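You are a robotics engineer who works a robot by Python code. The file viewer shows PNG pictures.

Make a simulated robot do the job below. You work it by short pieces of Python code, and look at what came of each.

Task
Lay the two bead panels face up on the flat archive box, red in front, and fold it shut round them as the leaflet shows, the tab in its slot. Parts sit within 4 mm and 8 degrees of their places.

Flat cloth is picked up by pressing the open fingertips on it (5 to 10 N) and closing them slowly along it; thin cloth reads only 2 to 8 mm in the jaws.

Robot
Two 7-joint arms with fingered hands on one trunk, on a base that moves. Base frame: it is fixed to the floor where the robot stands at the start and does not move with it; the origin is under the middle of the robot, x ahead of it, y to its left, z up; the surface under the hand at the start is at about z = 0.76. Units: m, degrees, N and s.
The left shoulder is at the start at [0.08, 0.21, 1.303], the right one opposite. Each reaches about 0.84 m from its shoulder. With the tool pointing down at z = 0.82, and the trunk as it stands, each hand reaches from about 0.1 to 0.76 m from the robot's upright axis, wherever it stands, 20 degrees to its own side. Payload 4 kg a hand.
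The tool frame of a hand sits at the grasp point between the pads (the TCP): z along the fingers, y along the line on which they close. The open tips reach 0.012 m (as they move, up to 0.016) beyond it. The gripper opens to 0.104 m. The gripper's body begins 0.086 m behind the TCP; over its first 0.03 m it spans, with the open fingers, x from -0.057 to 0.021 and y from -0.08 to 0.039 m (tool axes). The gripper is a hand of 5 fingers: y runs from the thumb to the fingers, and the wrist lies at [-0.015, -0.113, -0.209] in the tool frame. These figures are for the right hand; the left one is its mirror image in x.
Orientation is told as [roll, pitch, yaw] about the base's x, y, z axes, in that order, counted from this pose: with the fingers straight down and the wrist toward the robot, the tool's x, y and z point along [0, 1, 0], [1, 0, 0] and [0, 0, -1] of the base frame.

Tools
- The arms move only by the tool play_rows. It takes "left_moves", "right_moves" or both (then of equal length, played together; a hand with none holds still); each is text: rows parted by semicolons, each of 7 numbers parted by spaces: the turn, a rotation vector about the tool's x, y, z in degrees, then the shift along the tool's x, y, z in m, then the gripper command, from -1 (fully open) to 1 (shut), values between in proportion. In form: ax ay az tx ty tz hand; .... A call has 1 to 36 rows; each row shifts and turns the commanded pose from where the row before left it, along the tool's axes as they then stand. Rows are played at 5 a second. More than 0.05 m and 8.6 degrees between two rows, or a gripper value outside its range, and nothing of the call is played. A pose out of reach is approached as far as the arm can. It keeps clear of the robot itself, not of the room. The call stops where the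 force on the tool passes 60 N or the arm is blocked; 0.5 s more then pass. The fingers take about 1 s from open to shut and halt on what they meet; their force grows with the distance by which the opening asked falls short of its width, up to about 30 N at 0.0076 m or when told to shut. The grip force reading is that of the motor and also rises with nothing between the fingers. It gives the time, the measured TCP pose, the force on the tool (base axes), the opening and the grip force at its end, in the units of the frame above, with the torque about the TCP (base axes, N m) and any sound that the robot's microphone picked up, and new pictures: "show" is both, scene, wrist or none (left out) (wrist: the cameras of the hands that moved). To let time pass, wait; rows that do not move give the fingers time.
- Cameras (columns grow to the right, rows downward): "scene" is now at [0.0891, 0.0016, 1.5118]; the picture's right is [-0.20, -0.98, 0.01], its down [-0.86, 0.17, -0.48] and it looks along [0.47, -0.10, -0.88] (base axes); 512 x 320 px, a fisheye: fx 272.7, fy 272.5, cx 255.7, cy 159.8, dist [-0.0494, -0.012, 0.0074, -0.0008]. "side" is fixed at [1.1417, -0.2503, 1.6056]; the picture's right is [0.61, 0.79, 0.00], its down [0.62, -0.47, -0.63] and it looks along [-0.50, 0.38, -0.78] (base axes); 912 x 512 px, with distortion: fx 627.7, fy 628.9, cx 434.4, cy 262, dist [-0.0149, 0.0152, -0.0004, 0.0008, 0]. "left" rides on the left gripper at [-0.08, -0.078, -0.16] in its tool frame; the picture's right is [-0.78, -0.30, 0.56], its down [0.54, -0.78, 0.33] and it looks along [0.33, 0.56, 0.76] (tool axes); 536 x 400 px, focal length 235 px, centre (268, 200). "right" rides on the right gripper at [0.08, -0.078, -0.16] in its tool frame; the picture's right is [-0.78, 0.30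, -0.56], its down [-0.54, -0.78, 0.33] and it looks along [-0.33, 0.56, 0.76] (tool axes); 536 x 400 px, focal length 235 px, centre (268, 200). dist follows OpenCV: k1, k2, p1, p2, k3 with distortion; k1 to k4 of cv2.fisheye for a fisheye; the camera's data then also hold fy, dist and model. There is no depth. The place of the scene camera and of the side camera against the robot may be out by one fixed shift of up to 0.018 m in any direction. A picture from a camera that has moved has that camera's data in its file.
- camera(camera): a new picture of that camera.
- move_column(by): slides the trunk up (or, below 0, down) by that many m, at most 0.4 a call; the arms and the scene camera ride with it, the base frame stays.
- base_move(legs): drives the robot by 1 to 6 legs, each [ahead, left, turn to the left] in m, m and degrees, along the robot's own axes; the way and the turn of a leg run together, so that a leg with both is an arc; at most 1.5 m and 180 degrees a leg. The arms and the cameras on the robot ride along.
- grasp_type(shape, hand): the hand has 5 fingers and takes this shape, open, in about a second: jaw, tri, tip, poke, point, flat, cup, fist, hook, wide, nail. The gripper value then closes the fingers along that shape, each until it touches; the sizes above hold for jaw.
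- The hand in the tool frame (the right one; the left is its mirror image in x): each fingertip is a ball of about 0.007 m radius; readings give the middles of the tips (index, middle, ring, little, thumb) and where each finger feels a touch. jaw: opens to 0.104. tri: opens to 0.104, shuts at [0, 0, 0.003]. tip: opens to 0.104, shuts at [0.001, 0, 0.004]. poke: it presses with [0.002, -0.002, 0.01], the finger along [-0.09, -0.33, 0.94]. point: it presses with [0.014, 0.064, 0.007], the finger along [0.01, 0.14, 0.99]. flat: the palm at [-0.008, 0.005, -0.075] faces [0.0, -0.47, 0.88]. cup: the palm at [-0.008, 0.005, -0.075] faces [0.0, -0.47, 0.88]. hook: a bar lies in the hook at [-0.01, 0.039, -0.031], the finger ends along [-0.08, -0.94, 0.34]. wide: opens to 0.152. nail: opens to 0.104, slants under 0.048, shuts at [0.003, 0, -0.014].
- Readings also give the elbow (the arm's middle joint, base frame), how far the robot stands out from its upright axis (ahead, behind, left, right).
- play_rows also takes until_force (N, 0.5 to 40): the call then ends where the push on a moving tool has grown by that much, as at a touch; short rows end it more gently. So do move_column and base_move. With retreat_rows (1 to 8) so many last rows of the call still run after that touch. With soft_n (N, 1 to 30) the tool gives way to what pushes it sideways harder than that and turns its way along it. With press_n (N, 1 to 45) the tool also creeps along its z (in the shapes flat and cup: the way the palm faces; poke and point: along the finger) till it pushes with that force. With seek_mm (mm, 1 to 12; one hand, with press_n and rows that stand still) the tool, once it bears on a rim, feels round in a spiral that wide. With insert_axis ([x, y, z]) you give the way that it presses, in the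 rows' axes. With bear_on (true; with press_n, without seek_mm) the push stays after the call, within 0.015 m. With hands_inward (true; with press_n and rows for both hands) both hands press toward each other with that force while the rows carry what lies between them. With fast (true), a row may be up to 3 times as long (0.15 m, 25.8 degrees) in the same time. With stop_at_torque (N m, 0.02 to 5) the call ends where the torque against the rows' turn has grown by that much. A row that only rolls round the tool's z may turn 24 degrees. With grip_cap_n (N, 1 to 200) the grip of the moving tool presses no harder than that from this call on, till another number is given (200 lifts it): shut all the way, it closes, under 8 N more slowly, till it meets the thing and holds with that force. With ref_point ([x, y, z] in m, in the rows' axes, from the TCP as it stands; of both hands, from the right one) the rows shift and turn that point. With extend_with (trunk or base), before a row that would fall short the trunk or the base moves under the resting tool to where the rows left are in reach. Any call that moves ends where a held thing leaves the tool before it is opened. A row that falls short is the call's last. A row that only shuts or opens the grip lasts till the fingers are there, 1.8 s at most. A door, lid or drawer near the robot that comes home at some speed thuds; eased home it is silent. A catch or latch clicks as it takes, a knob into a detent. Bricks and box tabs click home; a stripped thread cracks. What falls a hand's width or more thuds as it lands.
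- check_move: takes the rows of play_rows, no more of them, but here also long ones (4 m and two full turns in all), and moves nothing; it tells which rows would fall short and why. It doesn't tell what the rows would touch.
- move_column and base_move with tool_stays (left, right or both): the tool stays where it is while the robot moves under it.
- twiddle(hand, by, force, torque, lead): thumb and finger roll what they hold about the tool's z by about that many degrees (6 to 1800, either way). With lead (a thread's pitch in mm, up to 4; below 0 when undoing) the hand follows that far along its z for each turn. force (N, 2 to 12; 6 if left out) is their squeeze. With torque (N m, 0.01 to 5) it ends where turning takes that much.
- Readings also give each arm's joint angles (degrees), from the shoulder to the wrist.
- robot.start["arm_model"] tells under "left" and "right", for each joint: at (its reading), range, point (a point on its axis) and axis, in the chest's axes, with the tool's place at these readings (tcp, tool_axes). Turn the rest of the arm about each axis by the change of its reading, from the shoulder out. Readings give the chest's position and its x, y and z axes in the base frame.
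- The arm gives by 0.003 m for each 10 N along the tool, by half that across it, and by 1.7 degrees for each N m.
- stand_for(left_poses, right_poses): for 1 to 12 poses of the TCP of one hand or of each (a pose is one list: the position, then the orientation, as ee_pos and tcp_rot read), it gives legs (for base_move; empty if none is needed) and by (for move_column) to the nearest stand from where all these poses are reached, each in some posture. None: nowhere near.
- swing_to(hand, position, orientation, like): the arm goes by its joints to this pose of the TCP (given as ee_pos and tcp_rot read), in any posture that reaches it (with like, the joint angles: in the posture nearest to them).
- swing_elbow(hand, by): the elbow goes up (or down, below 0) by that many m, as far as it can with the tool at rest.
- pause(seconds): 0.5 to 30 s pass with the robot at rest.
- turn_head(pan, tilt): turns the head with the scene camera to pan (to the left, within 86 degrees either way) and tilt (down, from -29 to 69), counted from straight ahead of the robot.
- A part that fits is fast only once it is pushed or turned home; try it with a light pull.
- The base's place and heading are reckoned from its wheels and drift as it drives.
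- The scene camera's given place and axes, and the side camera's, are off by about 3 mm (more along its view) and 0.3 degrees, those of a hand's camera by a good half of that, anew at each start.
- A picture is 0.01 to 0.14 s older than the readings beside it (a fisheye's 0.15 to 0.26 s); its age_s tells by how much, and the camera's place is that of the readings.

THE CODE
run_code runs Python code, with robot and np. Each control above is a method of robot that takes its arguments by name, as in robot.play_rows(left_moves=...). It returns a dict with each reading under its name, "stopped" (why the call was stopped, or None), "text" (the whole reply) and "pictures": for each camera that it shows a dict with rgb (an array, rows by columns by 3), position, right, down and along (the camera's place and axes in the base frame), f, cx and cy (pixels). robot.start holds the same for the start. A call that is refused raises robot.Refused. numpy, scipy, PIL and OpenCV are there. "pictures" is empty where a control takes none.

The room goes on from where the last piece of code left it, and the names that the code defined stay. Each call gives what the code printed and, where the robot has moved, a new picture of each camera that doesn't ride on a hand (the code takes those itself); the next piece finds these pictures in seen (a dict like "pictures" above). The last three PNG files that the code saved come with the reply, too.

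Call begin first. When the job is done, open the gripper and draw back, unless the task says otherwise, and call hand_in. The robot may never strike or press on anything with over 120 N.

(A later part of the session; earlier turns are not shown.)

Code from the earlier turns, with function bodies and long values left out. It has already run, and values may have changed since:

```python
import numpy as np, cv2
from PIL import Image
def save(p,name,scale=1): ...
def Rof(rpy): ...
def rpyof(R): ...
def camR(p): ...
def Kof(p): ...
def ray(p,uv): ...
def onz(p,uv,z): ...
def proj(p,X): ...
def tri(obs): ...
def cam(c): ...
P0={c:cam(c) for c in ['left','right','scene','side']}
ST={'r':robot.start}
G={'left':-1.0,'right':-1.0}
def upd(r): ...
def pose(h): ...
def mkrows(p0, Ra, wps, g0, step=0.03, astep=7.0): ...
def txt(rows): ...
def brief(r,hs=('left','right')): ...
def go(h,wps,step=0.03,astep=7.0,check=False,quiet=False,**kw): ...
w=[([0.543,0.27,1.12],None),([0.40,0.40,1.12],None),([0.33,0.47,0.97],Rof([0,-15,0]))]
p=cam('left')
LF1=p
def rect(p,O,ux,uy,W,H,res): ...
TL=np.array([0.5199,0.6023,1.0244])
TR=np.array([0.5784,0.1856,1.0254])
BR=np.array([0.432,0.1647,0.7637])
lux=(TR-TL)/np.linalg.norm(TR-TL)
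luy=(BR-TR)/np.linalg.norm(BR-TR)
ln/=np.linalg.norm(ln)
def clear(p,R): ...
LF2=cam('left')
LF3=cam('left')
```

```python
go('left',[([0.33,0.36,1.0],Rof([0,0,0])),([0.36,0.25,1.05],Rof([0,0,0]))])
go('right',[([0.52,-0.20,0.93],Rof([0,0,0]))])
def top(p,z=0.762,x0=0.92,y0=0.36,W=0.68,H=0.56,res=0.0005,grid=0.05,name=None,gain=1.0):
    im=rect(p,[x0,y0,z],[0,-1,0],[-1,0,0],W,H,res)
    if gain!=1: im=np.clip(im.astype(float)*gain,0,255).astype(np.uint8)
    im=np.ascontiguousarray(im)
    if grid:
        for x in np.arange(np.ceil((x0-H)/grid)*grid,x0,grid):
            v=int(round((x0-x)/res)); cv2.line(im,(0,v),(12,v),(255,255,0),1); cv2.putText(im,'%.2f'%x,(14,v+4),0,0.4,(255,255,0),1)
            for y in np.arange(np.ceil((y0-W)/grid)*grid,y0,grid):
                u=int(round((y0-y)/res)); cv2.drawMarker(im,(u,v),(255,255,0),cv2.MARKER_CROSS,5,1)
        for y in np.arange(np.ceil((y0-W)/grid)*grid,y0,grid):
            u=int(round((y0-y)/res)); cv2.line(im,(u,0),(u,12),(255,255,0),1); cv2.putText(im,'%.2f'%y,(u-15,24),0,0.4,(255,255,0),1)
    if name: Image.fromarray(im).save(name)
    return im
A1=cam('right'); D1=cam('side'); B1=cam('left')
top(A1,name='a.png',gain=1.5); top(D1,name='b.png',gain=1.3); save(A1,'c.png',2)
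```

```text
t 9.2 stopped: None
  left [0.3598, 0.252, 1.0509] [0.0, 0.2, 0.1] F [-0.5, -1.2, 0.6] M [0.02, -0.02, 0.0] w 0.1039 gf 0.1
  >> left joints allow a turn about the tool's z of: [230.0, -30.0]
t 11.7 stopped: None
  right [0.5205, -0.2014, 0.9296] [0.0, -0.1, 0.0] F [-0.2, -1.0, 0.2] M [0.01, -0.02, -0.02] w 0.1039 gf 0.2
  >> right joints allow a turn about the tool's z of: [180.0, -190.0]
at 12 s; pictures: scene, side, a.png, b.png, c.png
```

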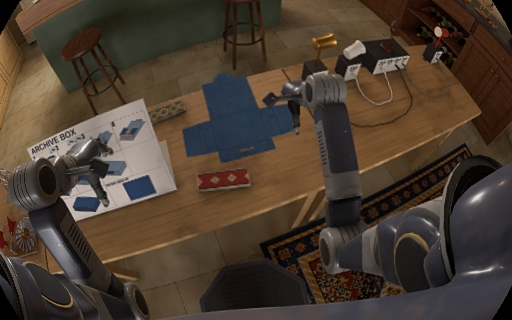

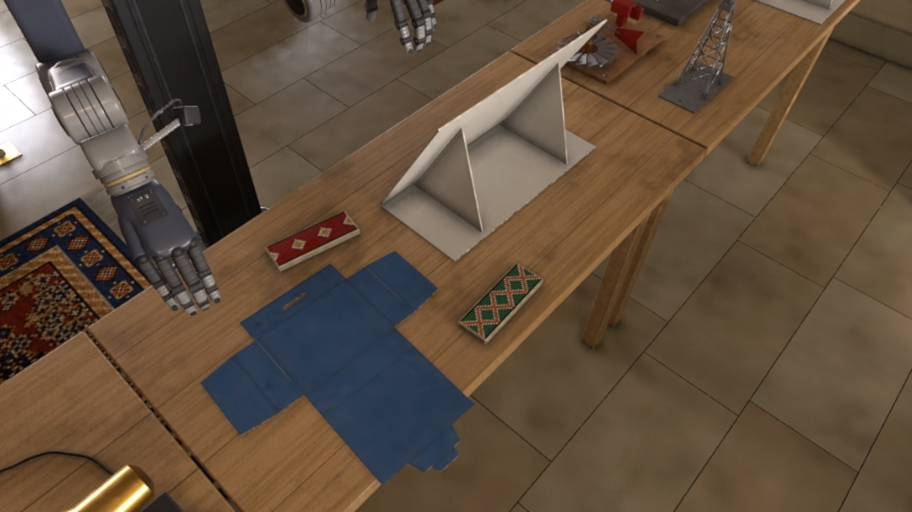

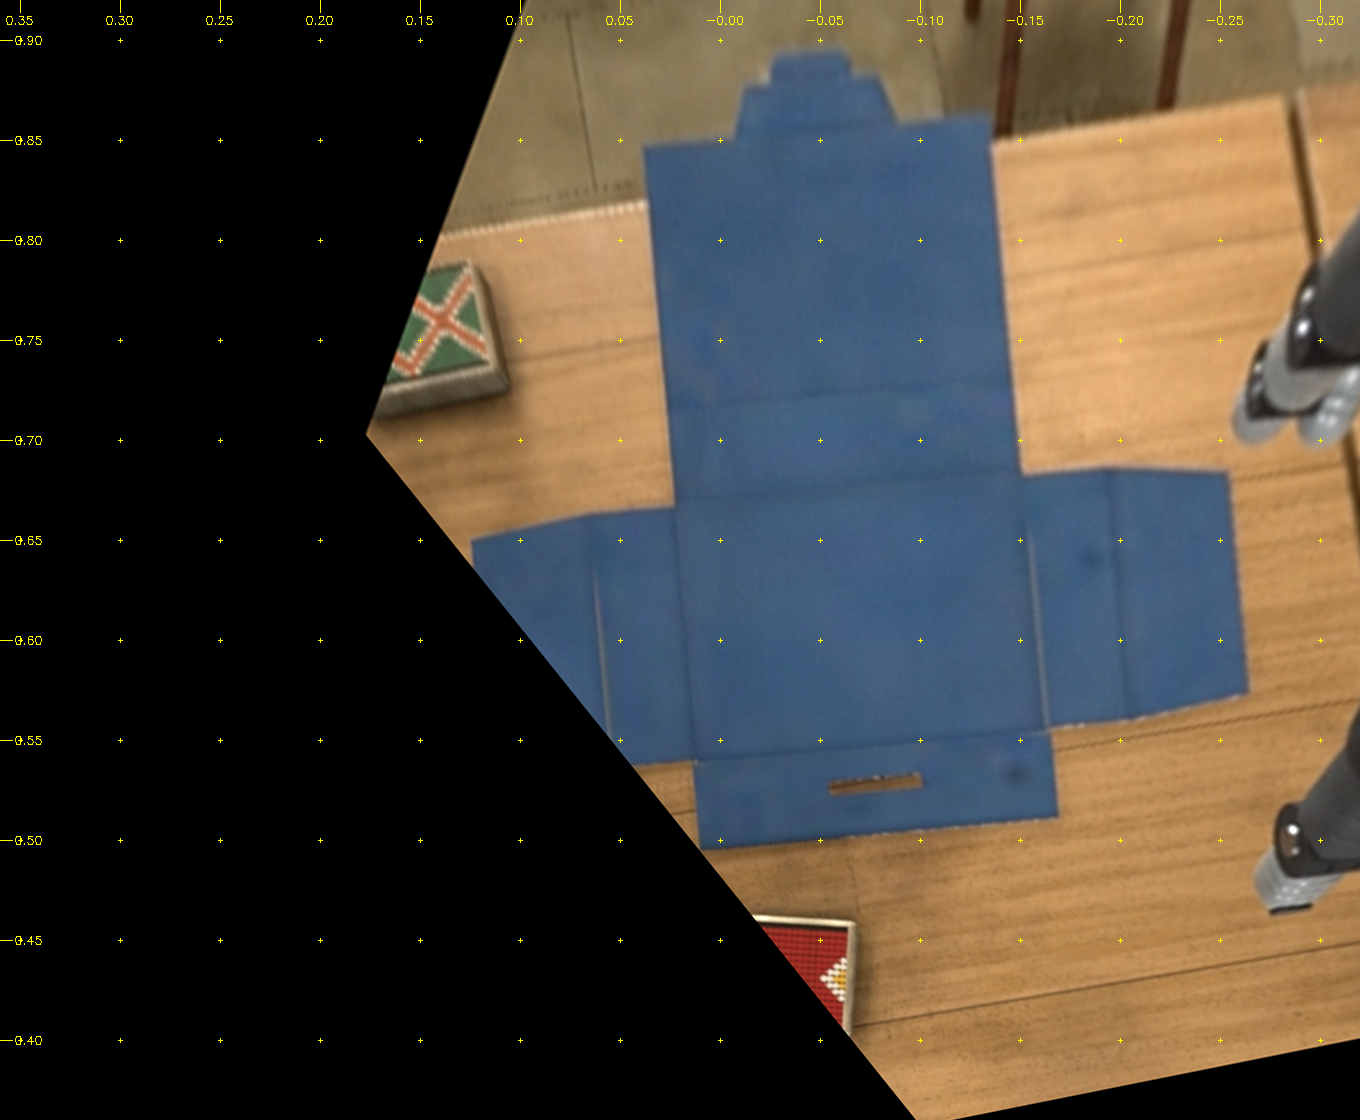

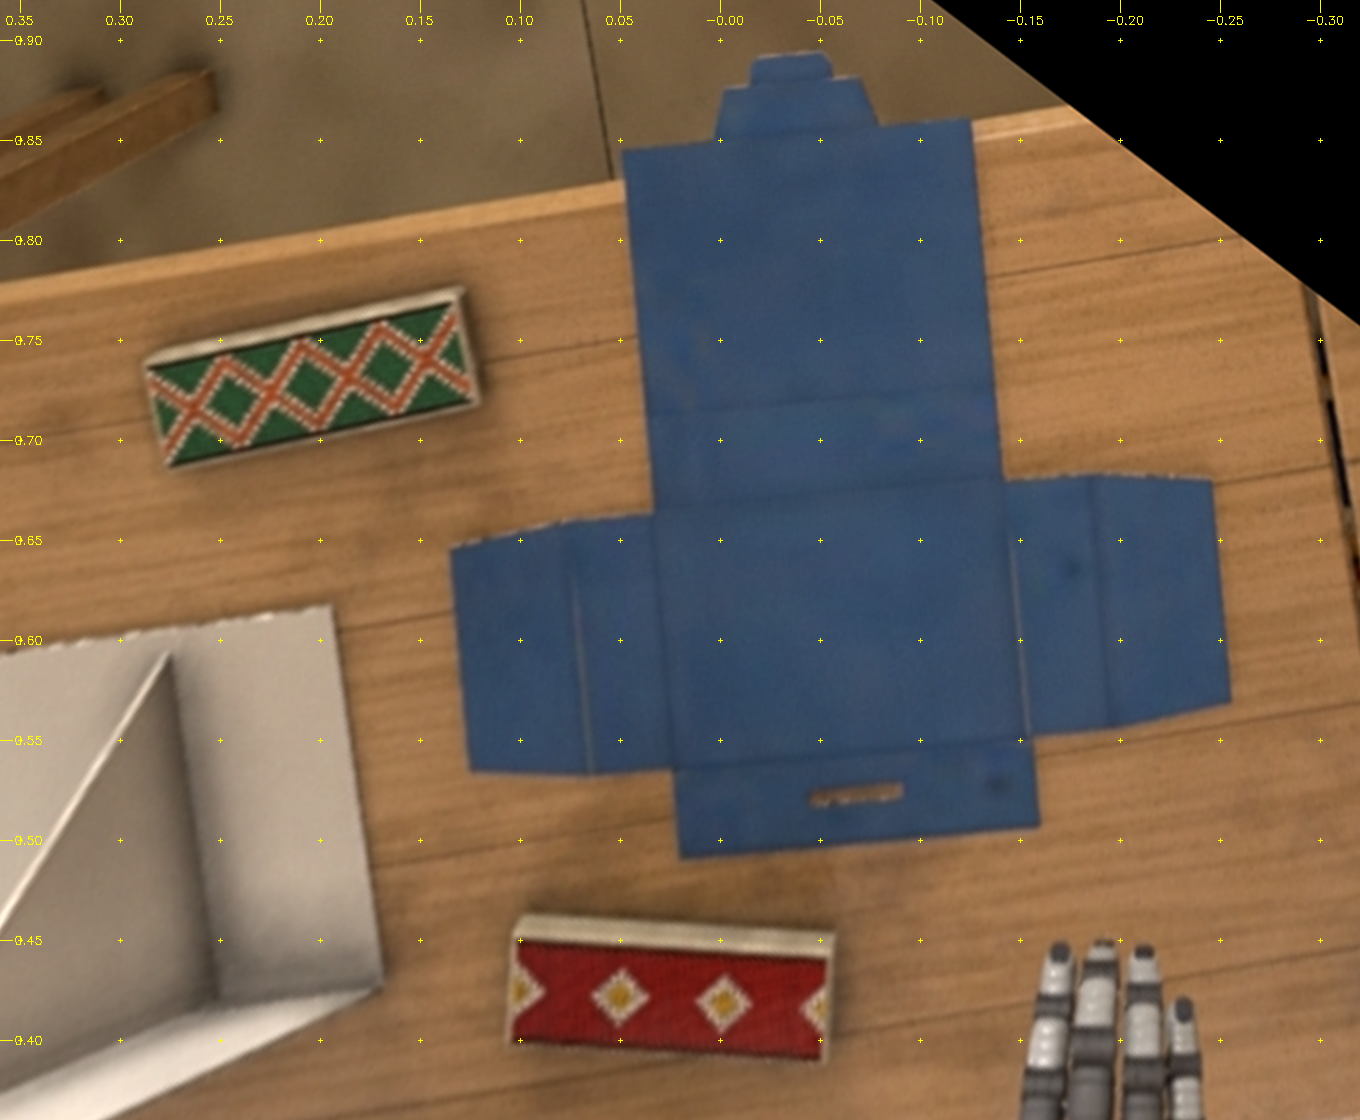

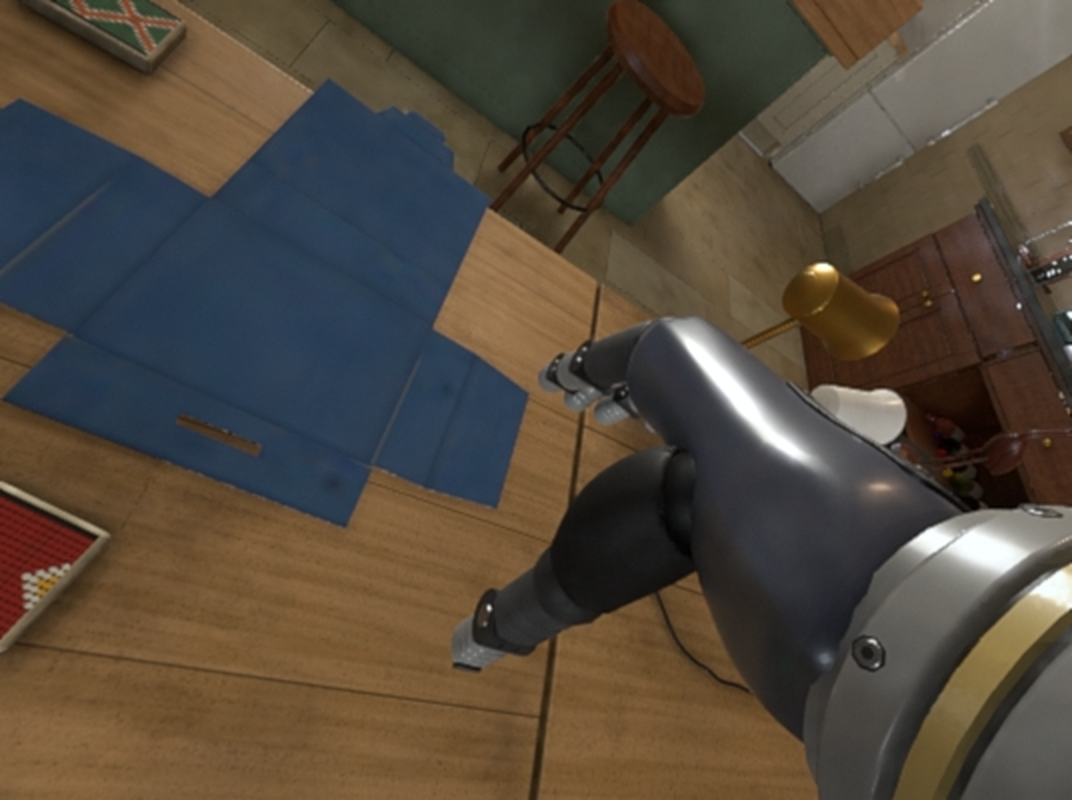

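```python
go('right',[([0.45,-0.22,0.80],Rof([0,0,0]),1.0)])
r=go('right',[([0.45,-0.22,0.755],Rof([0,0,0]),1.0)],step=0.003,until_force=2.0)
print(r['text'])
```

```text
t 13.2 stopped: None
  right [0.4491, -0.2187, 0.8007] [0.0, -0.1, 0.0] F [0.1, 0.1, 0.4] M [-0.01, 0.02, -0.02] w 0.0626 gf 0.1
  >> right joints allow a turn about the tool's z of: [180.0, -180.0]
t 16.2 stopped: stopped in row 11 (right hand): the force on the tool changed by as much as was asked; the commanded pose now lies on the row's line, as far along as the tool got
  right [0.4514, -0.2185, 0.7731] [0.1, 0.3, -0.1] F [-0.3, 0.1, 0.7] M [0.02, 0.03, 0.0] w 0.0004 gf 30.0
  >> right joints allow a turn about the tool's z of: [170.0, -170.0]
  >> stopped in row 11 (right hand): the force on the tool changed by as much as was asked; the commanded pose now lies on the row's line, as far along as the tool got
t: 16.2
left_ee_pos: [0.3594, 0.2514, 1.0507]
left_tcp_rot: [-0.1, 0.1, 0.0]
left_wrist_force: [-0.3, -0.5, -0.4]
left_moment: [0.0, 0.01, 0.02]
left_width: 0.1039
left_grasp_force: 0.1
left_shape: jaw
left_fingertips: [[-0.0058, 0.0583, 0.0029], [0.0109, 0.0585, 0.0032], [0.0278, 0.0596, 0.0004], [0.0425, 0.0574, -0.0187], [0.0005, -0.0584, 0.0016]]
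left_joint angles: [46.9, 9.9, -34.7, 135.9, 12.2, -107.4, -3.5]
left_elbow: [0.0951, 0.2433, 1.0054]
right_ee_pos: [0.4514, -0.2185, 0.7731]
right_tcp_rot: [0.1, 0.3, -0.1]
right_wrist_force: [-0.3, 0.1, 0.7]
right_moment: [0.02, 0.03, 0.0]
right_width: 0.0004
right_grasp_force: 30.0
right_shape: jaw
right_fingertips: [[0.0061, 0.0035, 0.0045], [-0.0085, 0.0031, 0.0026], [-0.0264, 0.0036, -0.0009], [-0.0424, 0.0051, -0.012], [-0.0008, -0.0023, 0.0011]]
right_joint angles: [1.6, -1.9, 5.4, 82.5, 6.8, -44.9, -9.9]
right_elbow: [0.0481, -0.2094, 1.0056]
right joints allow a turn about the tool's z of: [170.0, -170.0]
trunk travel left (down, up): [-0.679, 0.161]
robot x, y, heading: [0.0007, -0.0017, -0.0]
stands out: [0.497, 0.272, 0.316, 0.281]
chest position: [-0.0118, 0.0146, 1.3055]
chest axes: [[1.0, 0.0001, 0.0087], [0.0, 0.9999, -0.0104], [-0.0087, 0.0104, 0.9999]]
head pan, tilt: [-11.6, 62.1]
stopped in row 11 (right hand): the force on the tool changed by as much as was asked; the commanded pose now lies on the row's line, as far along as the tool got
at 16 s; pictures: scene, side
```

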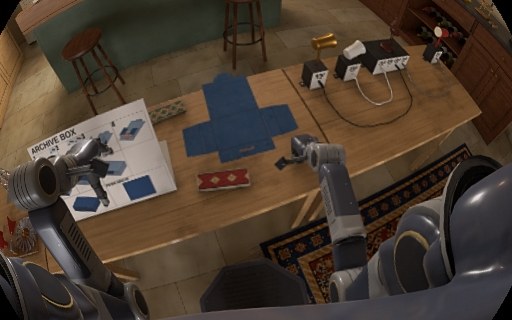

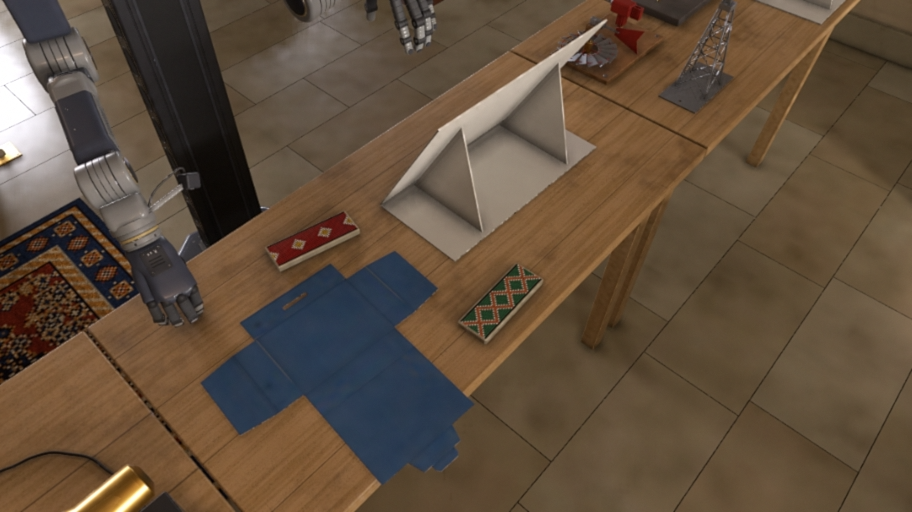

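```python
def tips(h,r=None):
    r=r or ST['r']; p=np.array(r[h+'_ee_pos']);R=Rof(r[h+'_tcp_rot'])
    return np.array(r[h+'_fingertips'])@R.T+p
def still(h,n=3,g=None,**kw):
    if g is not None: G[h]=g
    r=upd(robot.play_rows(**{h+'_moves':txt([[0]*6+[G[h]]]*n)},**kw)); return r
r=still('right',8,press_n=3); brief(r,('right',)); print(tips('right'))
go('right',[([0.45,-0.20,0.85],Rof([0,0,0]),-1.0)])
r=upd(robot.grasp_type(shape='nail',hand='right')); print(r['right_fingertips'],r['right_width'])
for g in [-1,-0.6,-0.3,-0.1,0.0,0.1,0.3,0.5,0.7,0.9,1.0]:
    r=still('right',3,g); print(g,r['right_width'],r['right_fingertips'])
```

```text
t 17.9 stopped: None
  right [0.4508, -0.2193, 0.7715] [0.2, 0.2, -0.1] F [-1.3, 0.2, 2.8] M [0.06, 0.01, 0.03] w 0.0004 gf 29.5
  >> left_mean force: [0.04, -0.13, 0.03]
  >> right_mean force: [-0.94, -0.15, 2.43]
  >> right joints allow a turn about the tool's z of: [170.0, -170.0]
[[ 0.4526 -0.2137  0.7681]
 [ 0.4539 -0.2278  0.7689]
 [ 0.4544 -0.2457  0.7723]
 [ 0.4559 -0.2618  0.7833]
 [ 0.45   -0.2209  0.7707]]
t 19.1 stopped: None
  right [0.4492, -0.1982, 0.8495] [0.1, 0.1, -0.1] F [1.0, -0.5, 0.6] M [-0.03, -0.03, -0.01] w 0.1035 gf 0.1
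  >> right joints allow a turn about the tool's z of: [190.0, -200.0]
[[0.0011, 0.0589, 0.0017], [-0.0089, -0.004, -0.0454], [-0.0248, -0.0069, -0.0522], [-0.0369, -0.0091, -0.0567], [0.0006, -0.0599, 0.0019]] 0.0968
-1 0.1041 [[0.0, 0.0586, 0.0014], [-0.0098, -0.0042, -0.0476], [-0.0251, -0.0069, -0.0541], [-0.0353, -0.0084, -0.0606], [0.0006, -0.0599, 0.0019]]
-0.6 0.0806 [[0.0004, 0.0496, 0.0048], [-0.0098, -0.0042, -0.0476], [-0.0251, -0.0069, -0.0541], [-0.0376, -0.0085, -0.0622], [0.0003, -0.0502, 0.0032]]
-0.3 0.0688 [[-0.0001, 0.0392, 0.0012], [-0.0088, -0.0048, -0.0478], [-0.0256, -0.0076, -0.0563], [-0.0356, -0.0083, -0.0624], [0.0001, -0.0389, 0.0015]]
-0.1 0.0571 [[-0.0001, 0.035, -0.0073], [-0.0086, -0.0043, -0.0474], [-0.0251, -0.0074, -0.0555], [-0.0356, -0.0083, -0.0624], [0.0, -0.0353, -0.009]]
0.0 0.0516 [[-0.0005, 0.0331, -0.0115], [-0.0086, -0.0043, -0.0474], [-0.0248, -0.0064, -0.0563], [-0.0367, -0.0078, -0.0621], [-0.0004, -0.0342, -0.0125]]
0.1 0.0462 [[0.0013, 0.0303, -0.0134], [-0.0086, -0.0043, -0.0474], [-0.0249, -0.0067, -0.0552], [-0.0367, -0.0078, -0.0621], [0.0014, -0.0308, -0.0151]]
0.3 0.0358 [[0.0022, 0.0253, -0.0139], [-0.0086, -0.0043, -0.0474], [-0.0249, -0.0067, -0.0552], [-0.0367, -0.0078, -0.0621], [0.0026, -0.0259, -0.0154]]
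0.5 0.0259 [[0.0022, 0.0193, -0.0141], [-0.0086, -0.0043, -0.0474], [-0.0249, -0.0067, -0.0552], [-0.0367, -0.0078, -0.0621], [0.0018, -0.0209, -0.0159]]
0.7 0.0155 [[0.0029, 0.0142, -0.0145], [-0.0086, -0.0043, -0.0474], [-0.0242, -0.0072, -0.0572], [-0.0367, -0.0078, -0.0621], [0.0033, -0.0163, -0.015]]
0.9 0.0051 [[0.0044, 0.0095, -0.0146], [-0.0086, -0.0043, -0.0474], [-0.0242, -0.0072, -0.0572], [-0.0355, -0.0076, -0.0629], [0.0024, -0.0099, -0.0153]]
1.0 0.0001 [[0.0054, 0.0045, -0.0139], [-0.0083, -0.0041, -0.0529], [-0.025, -0.0075, -0.0613], [-0.0358, -0.0072, -0.0678], [0.0034, -0.0044, -0.0146]]
at 35 s; pictures: scene, side
```

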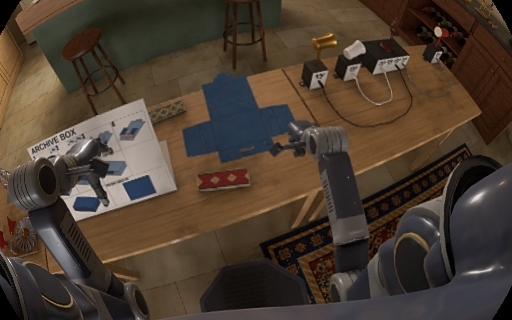

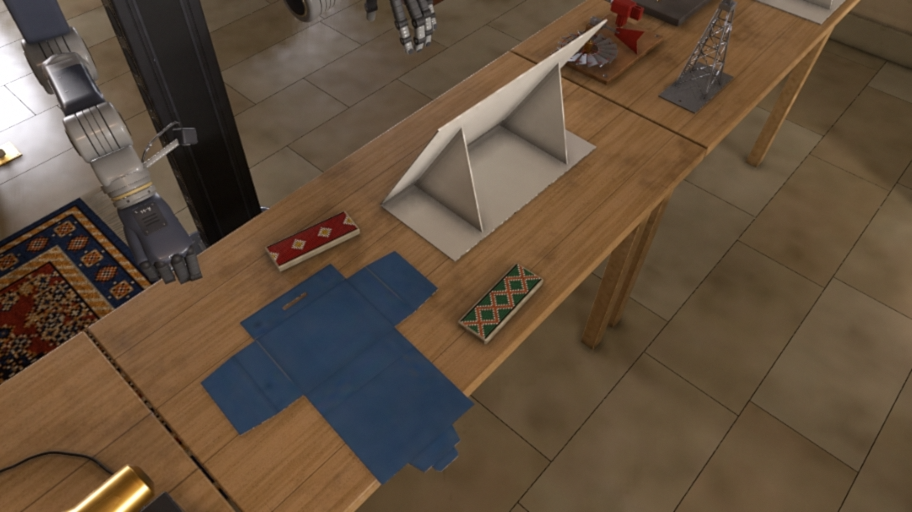

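```python
def crop(p,box,scale,name=None,gain=1.0):
    a=p['rgb'] if isinstance(p,dict) else p
    a=np.clip(a.astype(float)*gain,0,255).astype(np.uint8)
    im=Image.fromarray(a).crop(box); im=im.resize((int(im.width*scale),int(im.height*scale)),Image.BICUBIC)
    if name: im.save(name)
    return np.array(im)
ims=[]
for g in [0.15,-1]:
    still('right',5,g); p=cam('right'); ims.append(crop(p,(180,140,380,360),3.5,gain=1.6))
Image.fromarray(np.hstack(ims)).save('a.png')
still('right',5,0.15)
```

```text
at 41 s; pictures: scene, side, a.png
```

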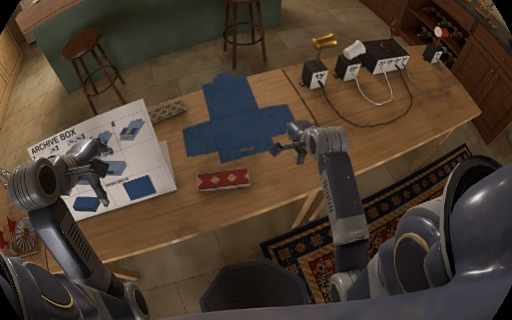

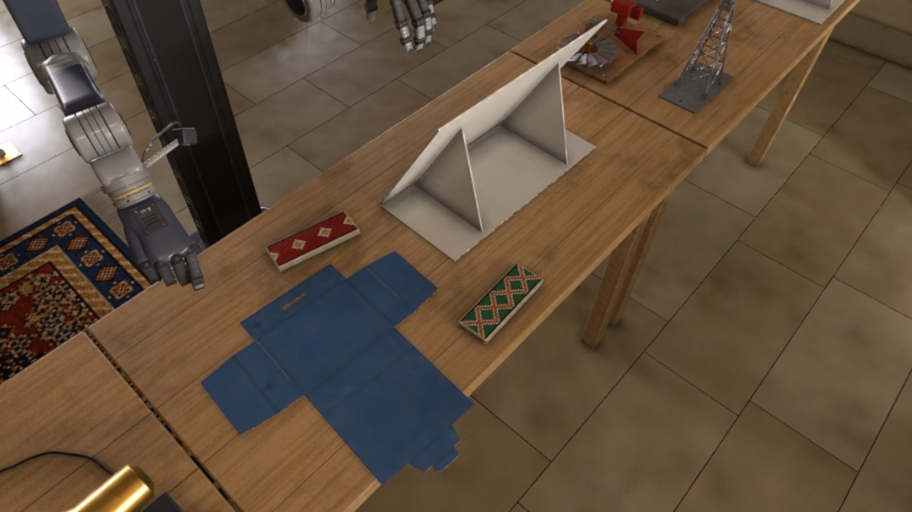

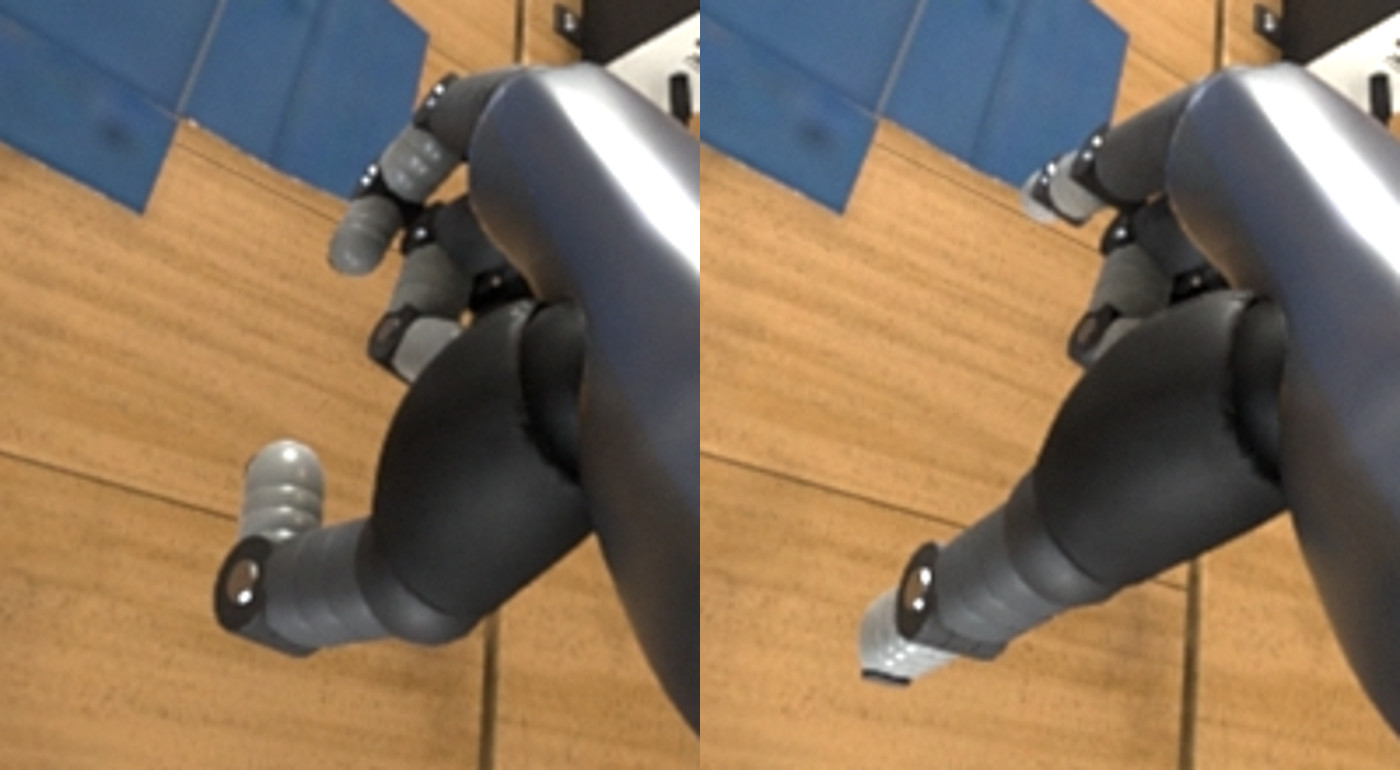

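```python
still('right',3,-1); upd(robot.grasp_type(shape='jaw',hand='right'))
go('right',[([0.50,-0.12,0.90],Rof([0,0,0]),-1)])
A2=cam('right')
go('right',[([0.62,-0.13,0.88],Rof([0,15,0]),-1)])
A3=cam('right')
go('right',[([0.43,-0.03,0.88],Rof([0,0,0]),-1)])
A4=cam('right')
kw=dict(x0=0.76,y0=0.16,W=0.44,H=0.38,res=0.0003,gain=1.6)
top(A2,name='a.png',**kw);top(A3,name='b.png',**kw);top(A4,name='c.png',z=0.777,**kw)
```

```text
t 48.7 stopped: None
  right [0.5019, -0.1208, 0.8989] [0.0, 0.1, 0.3] F [0.2, -0.2, 1.7] M [0.0, 0.05, 0.02] w 0.0957 gf 0.0
  >> right joints allow a turn about the tool's z of: [170.0, -190.0]
t 51.2 stopped: None
  right [0.6196, -0.1301, 0.8813] [0.0, 14.9, -0.1] F [0.2, 0.0, -0.1] M [0.01, 0.04, 0.02] w 0.0957 gf 0.0
  >> right joints allow a turn about the tool's z of: [60.0, -60.0]
t 54.5 stopped: None
  right [0.4292, -0.0302, 0.8801] [-0.2, -0.1, 0.1] F [1.5, -0.5, 0.4] M [-0.01, 0.02, -0.01] w 0.0957 gf 0.0
  >> right joints allow a turn about the tool's z of: [160.0, -220.0]
at 55 s; pictures: scene, side, a.png, b.png, c.png
```

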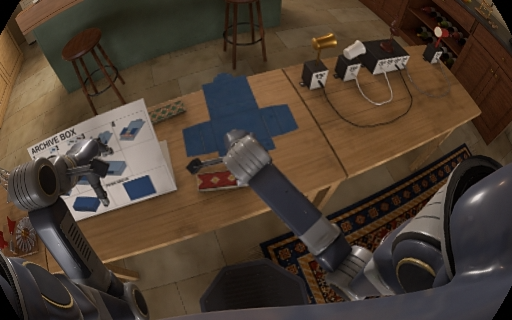

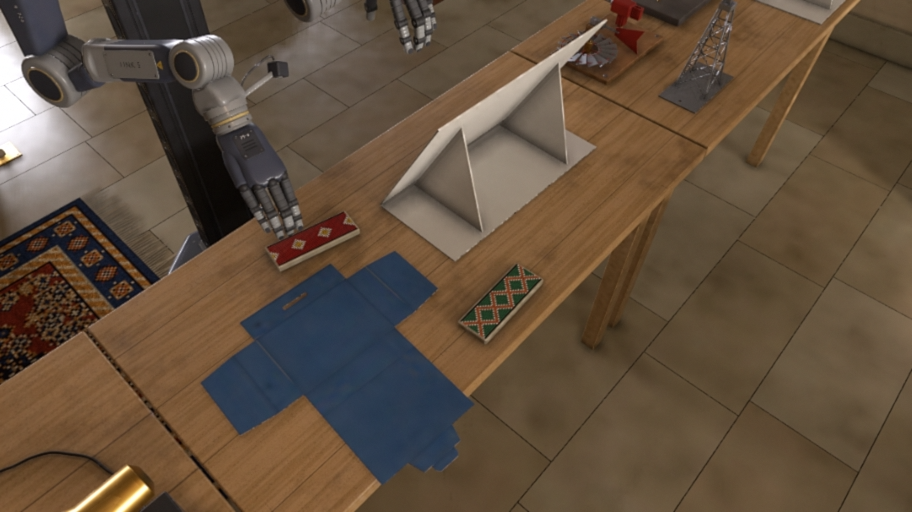

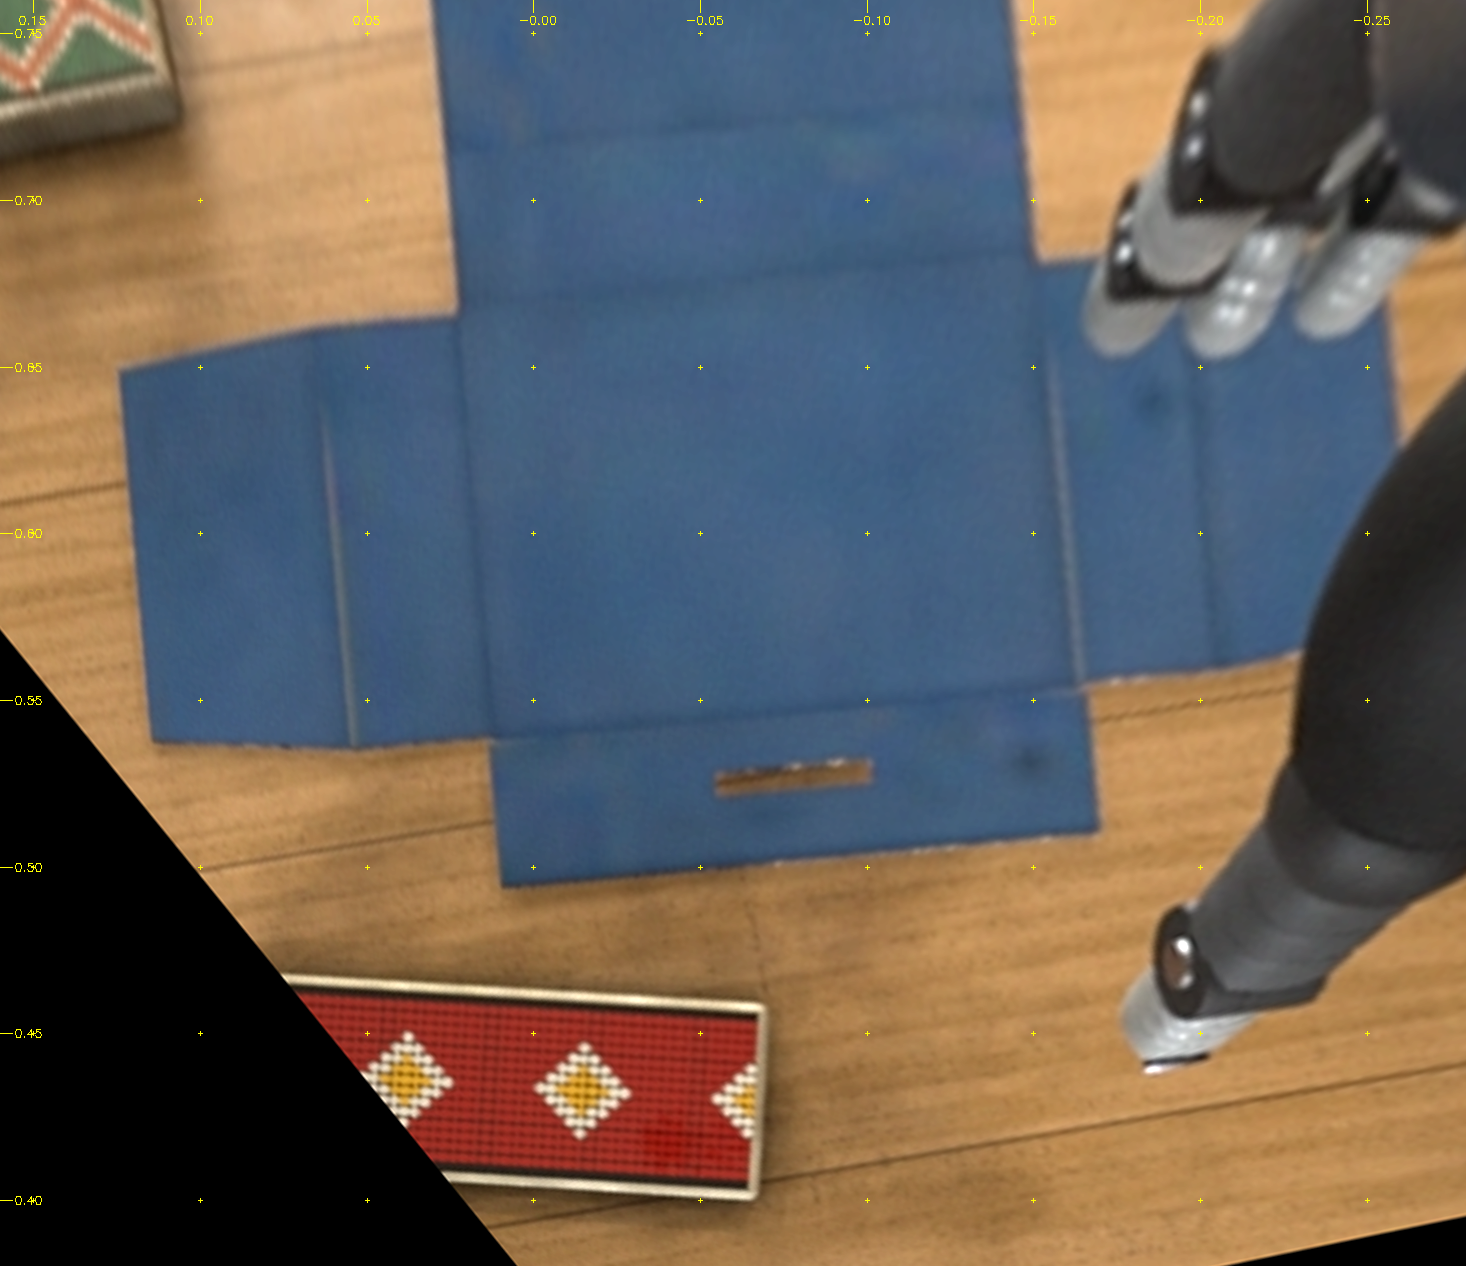

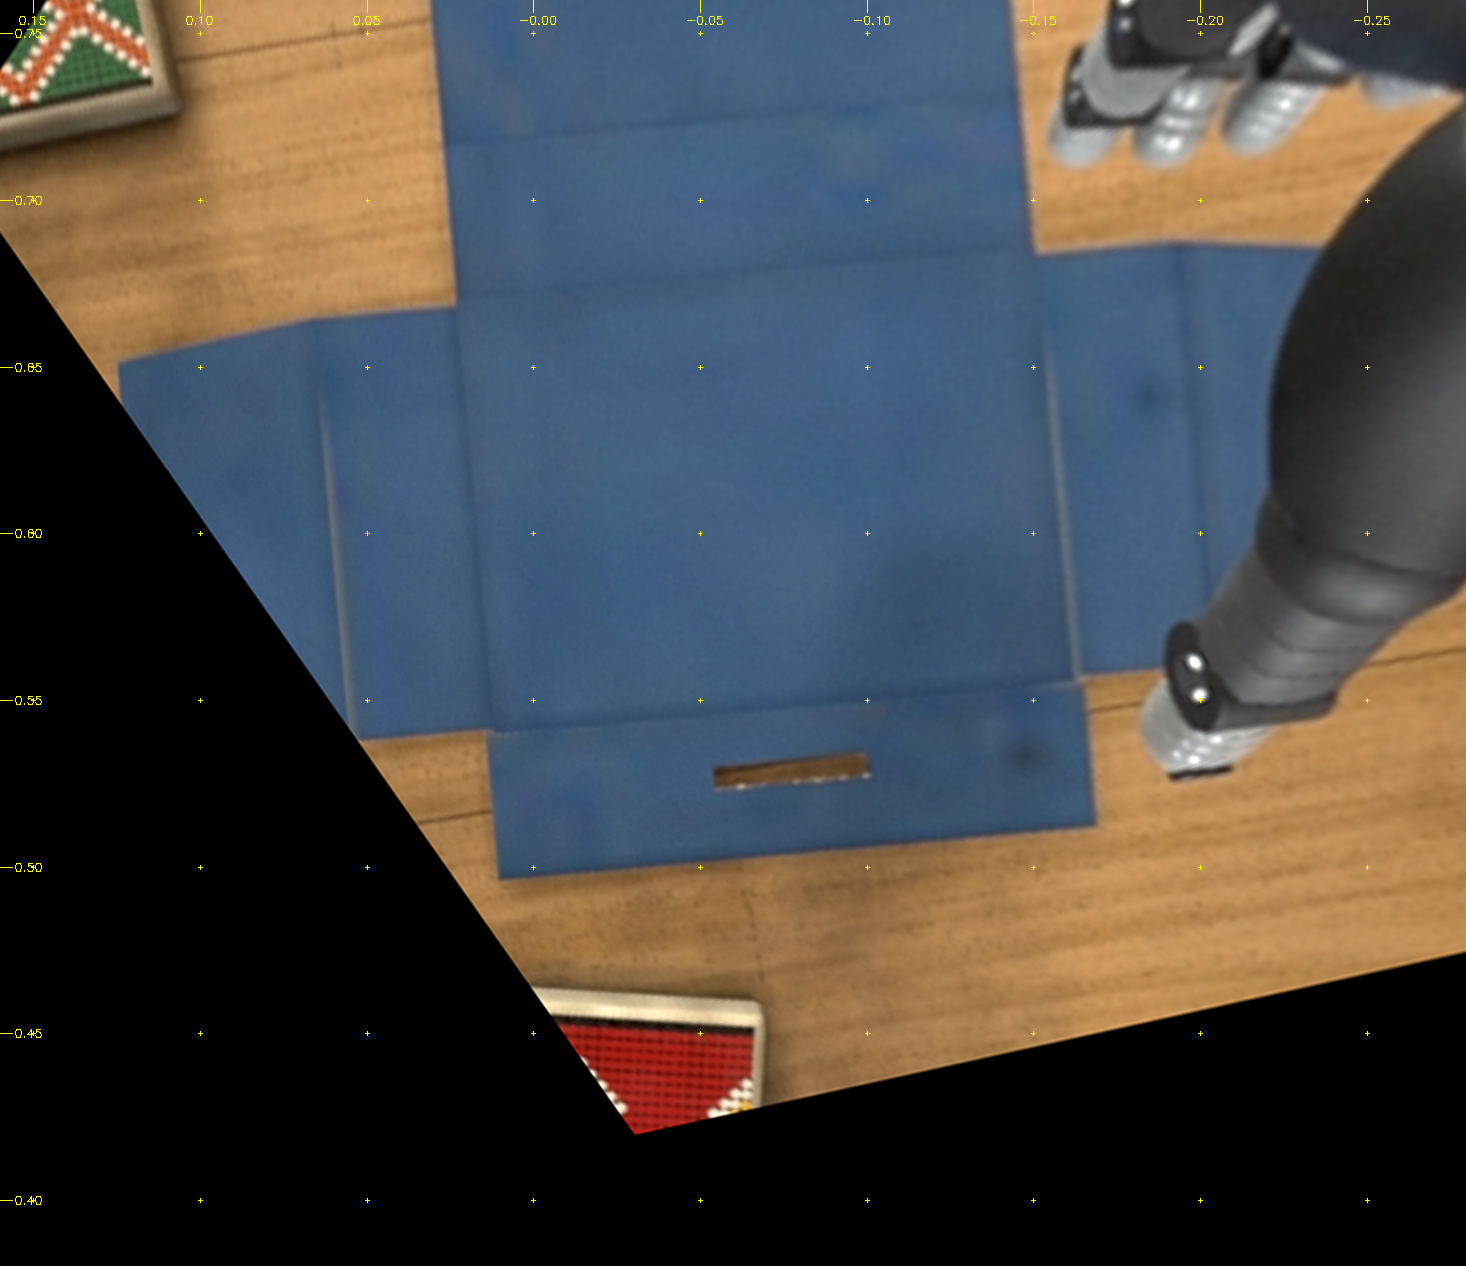

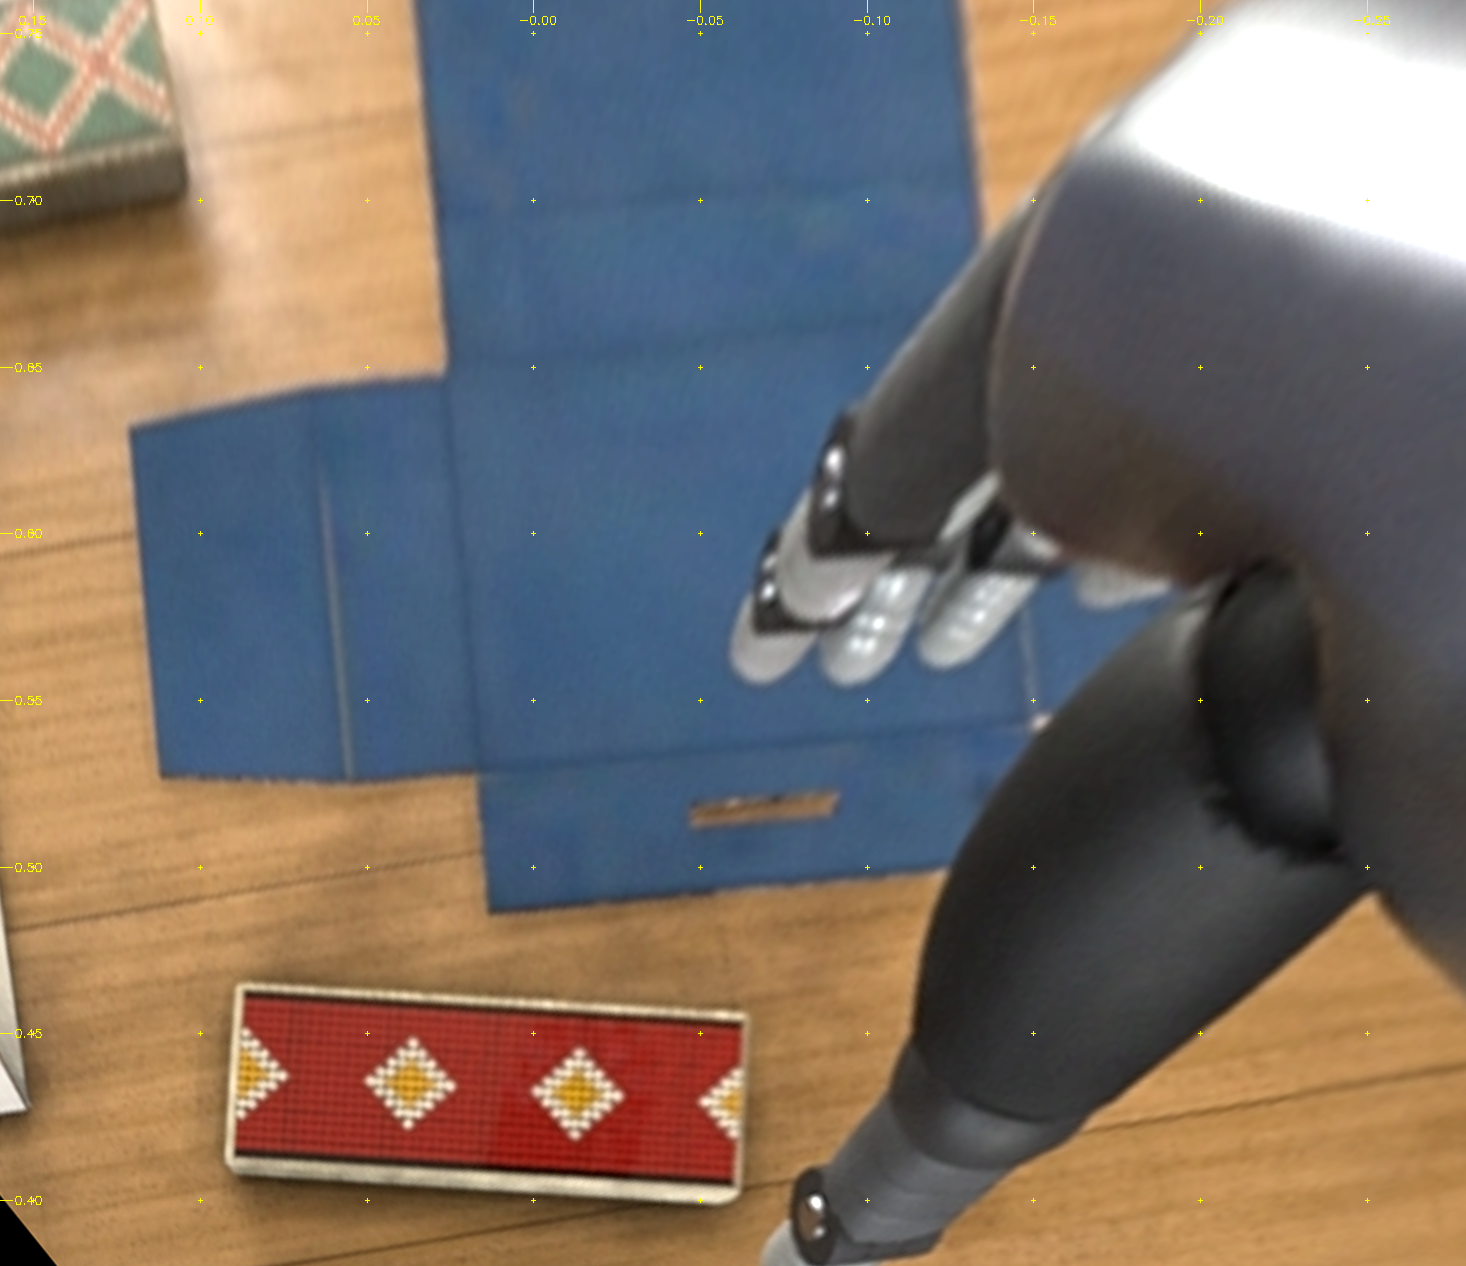

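```python
print(ST['r']['right_fingertips'])
for g in [0.5,-1]:
    r=still('right',5,g); print(r['right_width'],r['right_fingertips'])
def tp(uv,z,x0=0.76,y0=0.16,res=0.0003): return np.array([x0-uv[1]*res,y0-uv[0]*res,z])
for a,b in [((406,1080),(410,1084)),((582,1090),(577,1093)),((765,1005),(748,1014))]:
    print(tri([(A2,proj(A2,tp(a,.762))[0]),(A4,proj(A4,tp(b,.777))[0])]))
print('green X',tri([(A2,proj(A2,tp((24,82),.762))[0]),(A3,proj(A3,tp((22,96),.762))[0]),(A4,proj(A4,tp((47,143),.777))[0])]))
print('slot',tri([(A2,proj(A2,tp((793,778),.762))[0]),(A3,proj(A3,tp((791,770),.762))[0]),(A4,proj(A4,tp((764,810),.777))[0])]))
print('flap',tri([(A2,proj(A2,tp((119,371),.762))[0]),(A3,proj(A3,tp((118,364),.762))[0]),(A4,proj(A4,tp((130,428),.777))[0])]))
print('front',tri([(A2,proj(A2,tp((502,886),.762))[0]),(A3,proj(A3,tp((499,879),.762))[0]),(A4,proj(A4,tp((488,913),.777))[0])]))
```

```text
[[0.0061, 0.0598, 0.0025], [-0.0115, 0.0588, 0.0033], [-0.0277, 0.0602, -0.0006], [-0.0421, 0.0546, -0.0178], [0.0, -0.06, 0.0019]]
0.0241 [[0.0055, 0.0206, 0.0039], [-0.0106, 0.0198, 0.0035], [-0.0279, 0.0207, 0.0004], [-0.0431, 0.0234, -0.0119], [-0.0005, -0.0204, 0.0038]]
0.1012 [[0.005, 0.0586, 0.0029], [-0.0114, 0.059, 0.0044], [-0.0274, 0.0598, 0.0004], [-0.0437, 0.0574, -0.0184], [0.0004, -0.0594, 0.0011]]
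(array([0.4361, 0.0363, 0.7711]), [0.0007209457880838546, 0.0007209457880839632])
(array([ 0.4333, -0.015 ,  0.7712]), [0.0007771763971665586, 0.000777176397166469])
(array([ 0.4583, -0.0683,  0.7692]), [0.0008286305107919326, 0.000828630510791984])
green X (array([0.7278, 0.1484, 0.7692]), [0.00031768754461251826, 0.0001439026375123504, 0.0003144445410385033])
slot (array([ 0.5283, -0.0778,  0.7585]), [0.0006423078290550975, 0.000227799554480485, 0.0004689506815659237])
flap (array([0.6514, 0.1262, 0.7587]), [0.00011982394465250725, 0.0003318548533348776, 0.00025175250020311916])
front (array([0.4953, 0.0107, 0.7585]), [0.0007156931959610804, 0.00032616600567539485, 0.0004461669272941579])
at 61 s; pictures: scene, side
```

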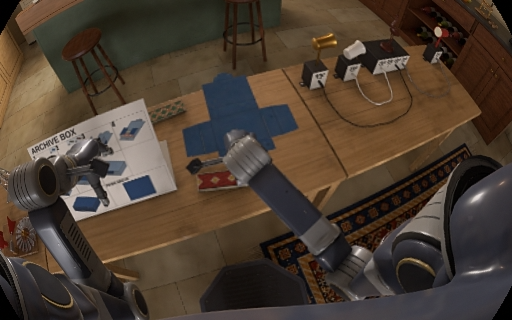

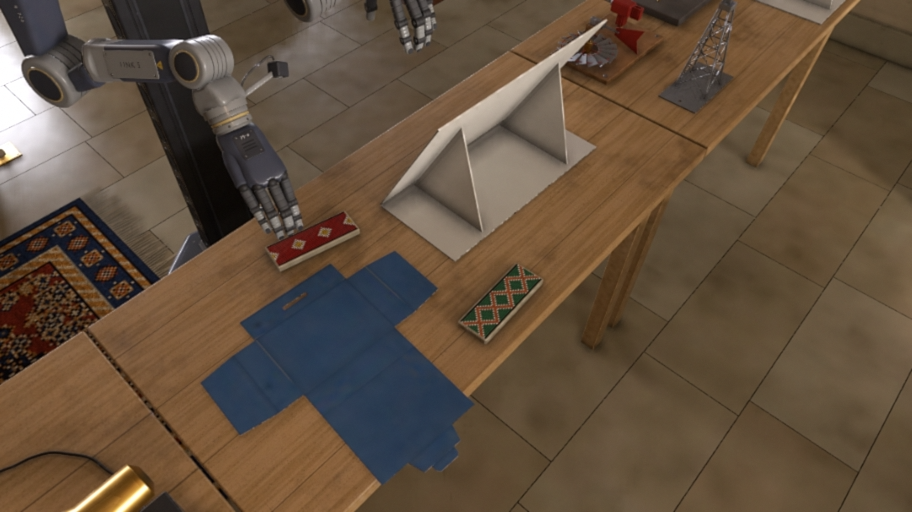

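```python
def shot(h):
    r=robot.camera(camera=h); p=r['pictures'][h]
    if h in('left','right'):
        p['hand']=h
    return p
VR=[P0['right'],A1,A2,A3,A4]
for pos,rpy in [([0.52,-0.12,0.92],[0,0,-35]),([0.56,-0.16,0.93],[15,10,0]),([0.56,-0.08,0.92],[0,10,40]),([0.50,-0.10,0.95],[0,-15,20])]:
    go('right',[(pos,Rof(rpy))],quiet=True); VR.append(shot('right'))
go('right',[([0.42,-0.30,0.98],Rof([0,0,0]))])
VL=[P0['left'],B1]
go('left',[([0.36,0.10,1.05],Rof([0,0,0]))],quiet=True)
for pos,rpy in [([0.45,0.02,0.95],[0,0,0]),([0.54,-0.02,0.92],[0,10,-35]),([0.52,0.0,0.92],[0,5,25]),([0.6,0.0,0.92],[0,15,0]),([0.50,0.0,0.93],[0,-15,-20])]:
    r=go('left',[(pos,Rof(rpy))],quiet=True); VL.append(shot('left'));print(r['stopped'],r['left_ee_pos'])
kw=dict(x0=0.92,y0=0.3,W=0.6,H=0.55,res=0.0015,gain=1.4,grid=0)
ims=[top(p,**kw) for p in VR[5:]+VL[2:]]
Image.fromarray(np.vstack([np.hstack(ims[i:i+3]) for i in (0,3,6)])).save('a.png')
```

```text
t 72.1 stopped: None
  right [0.4201, -0.299, 0.9812] [-0.2, 0.2, 0.2] F [-0.3, 0.2, 1.3] M [0.03, -0.02, 0.0] w 0.1012 gf 0.1
  >> right joints allow a turn about the tool's z of: [220.0, -200.0]
None [0.4503, 0.0229, 0.9494]
None [0.5396, -0.0216, 0.9202]
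None [0.5204, -0.0004, 0.9204]
None [0.5995, 0.0013, 0.9176]
None [0.4997, -0.0009, 0.9326]
at 83 s; pictures: scene, side, a.png
```

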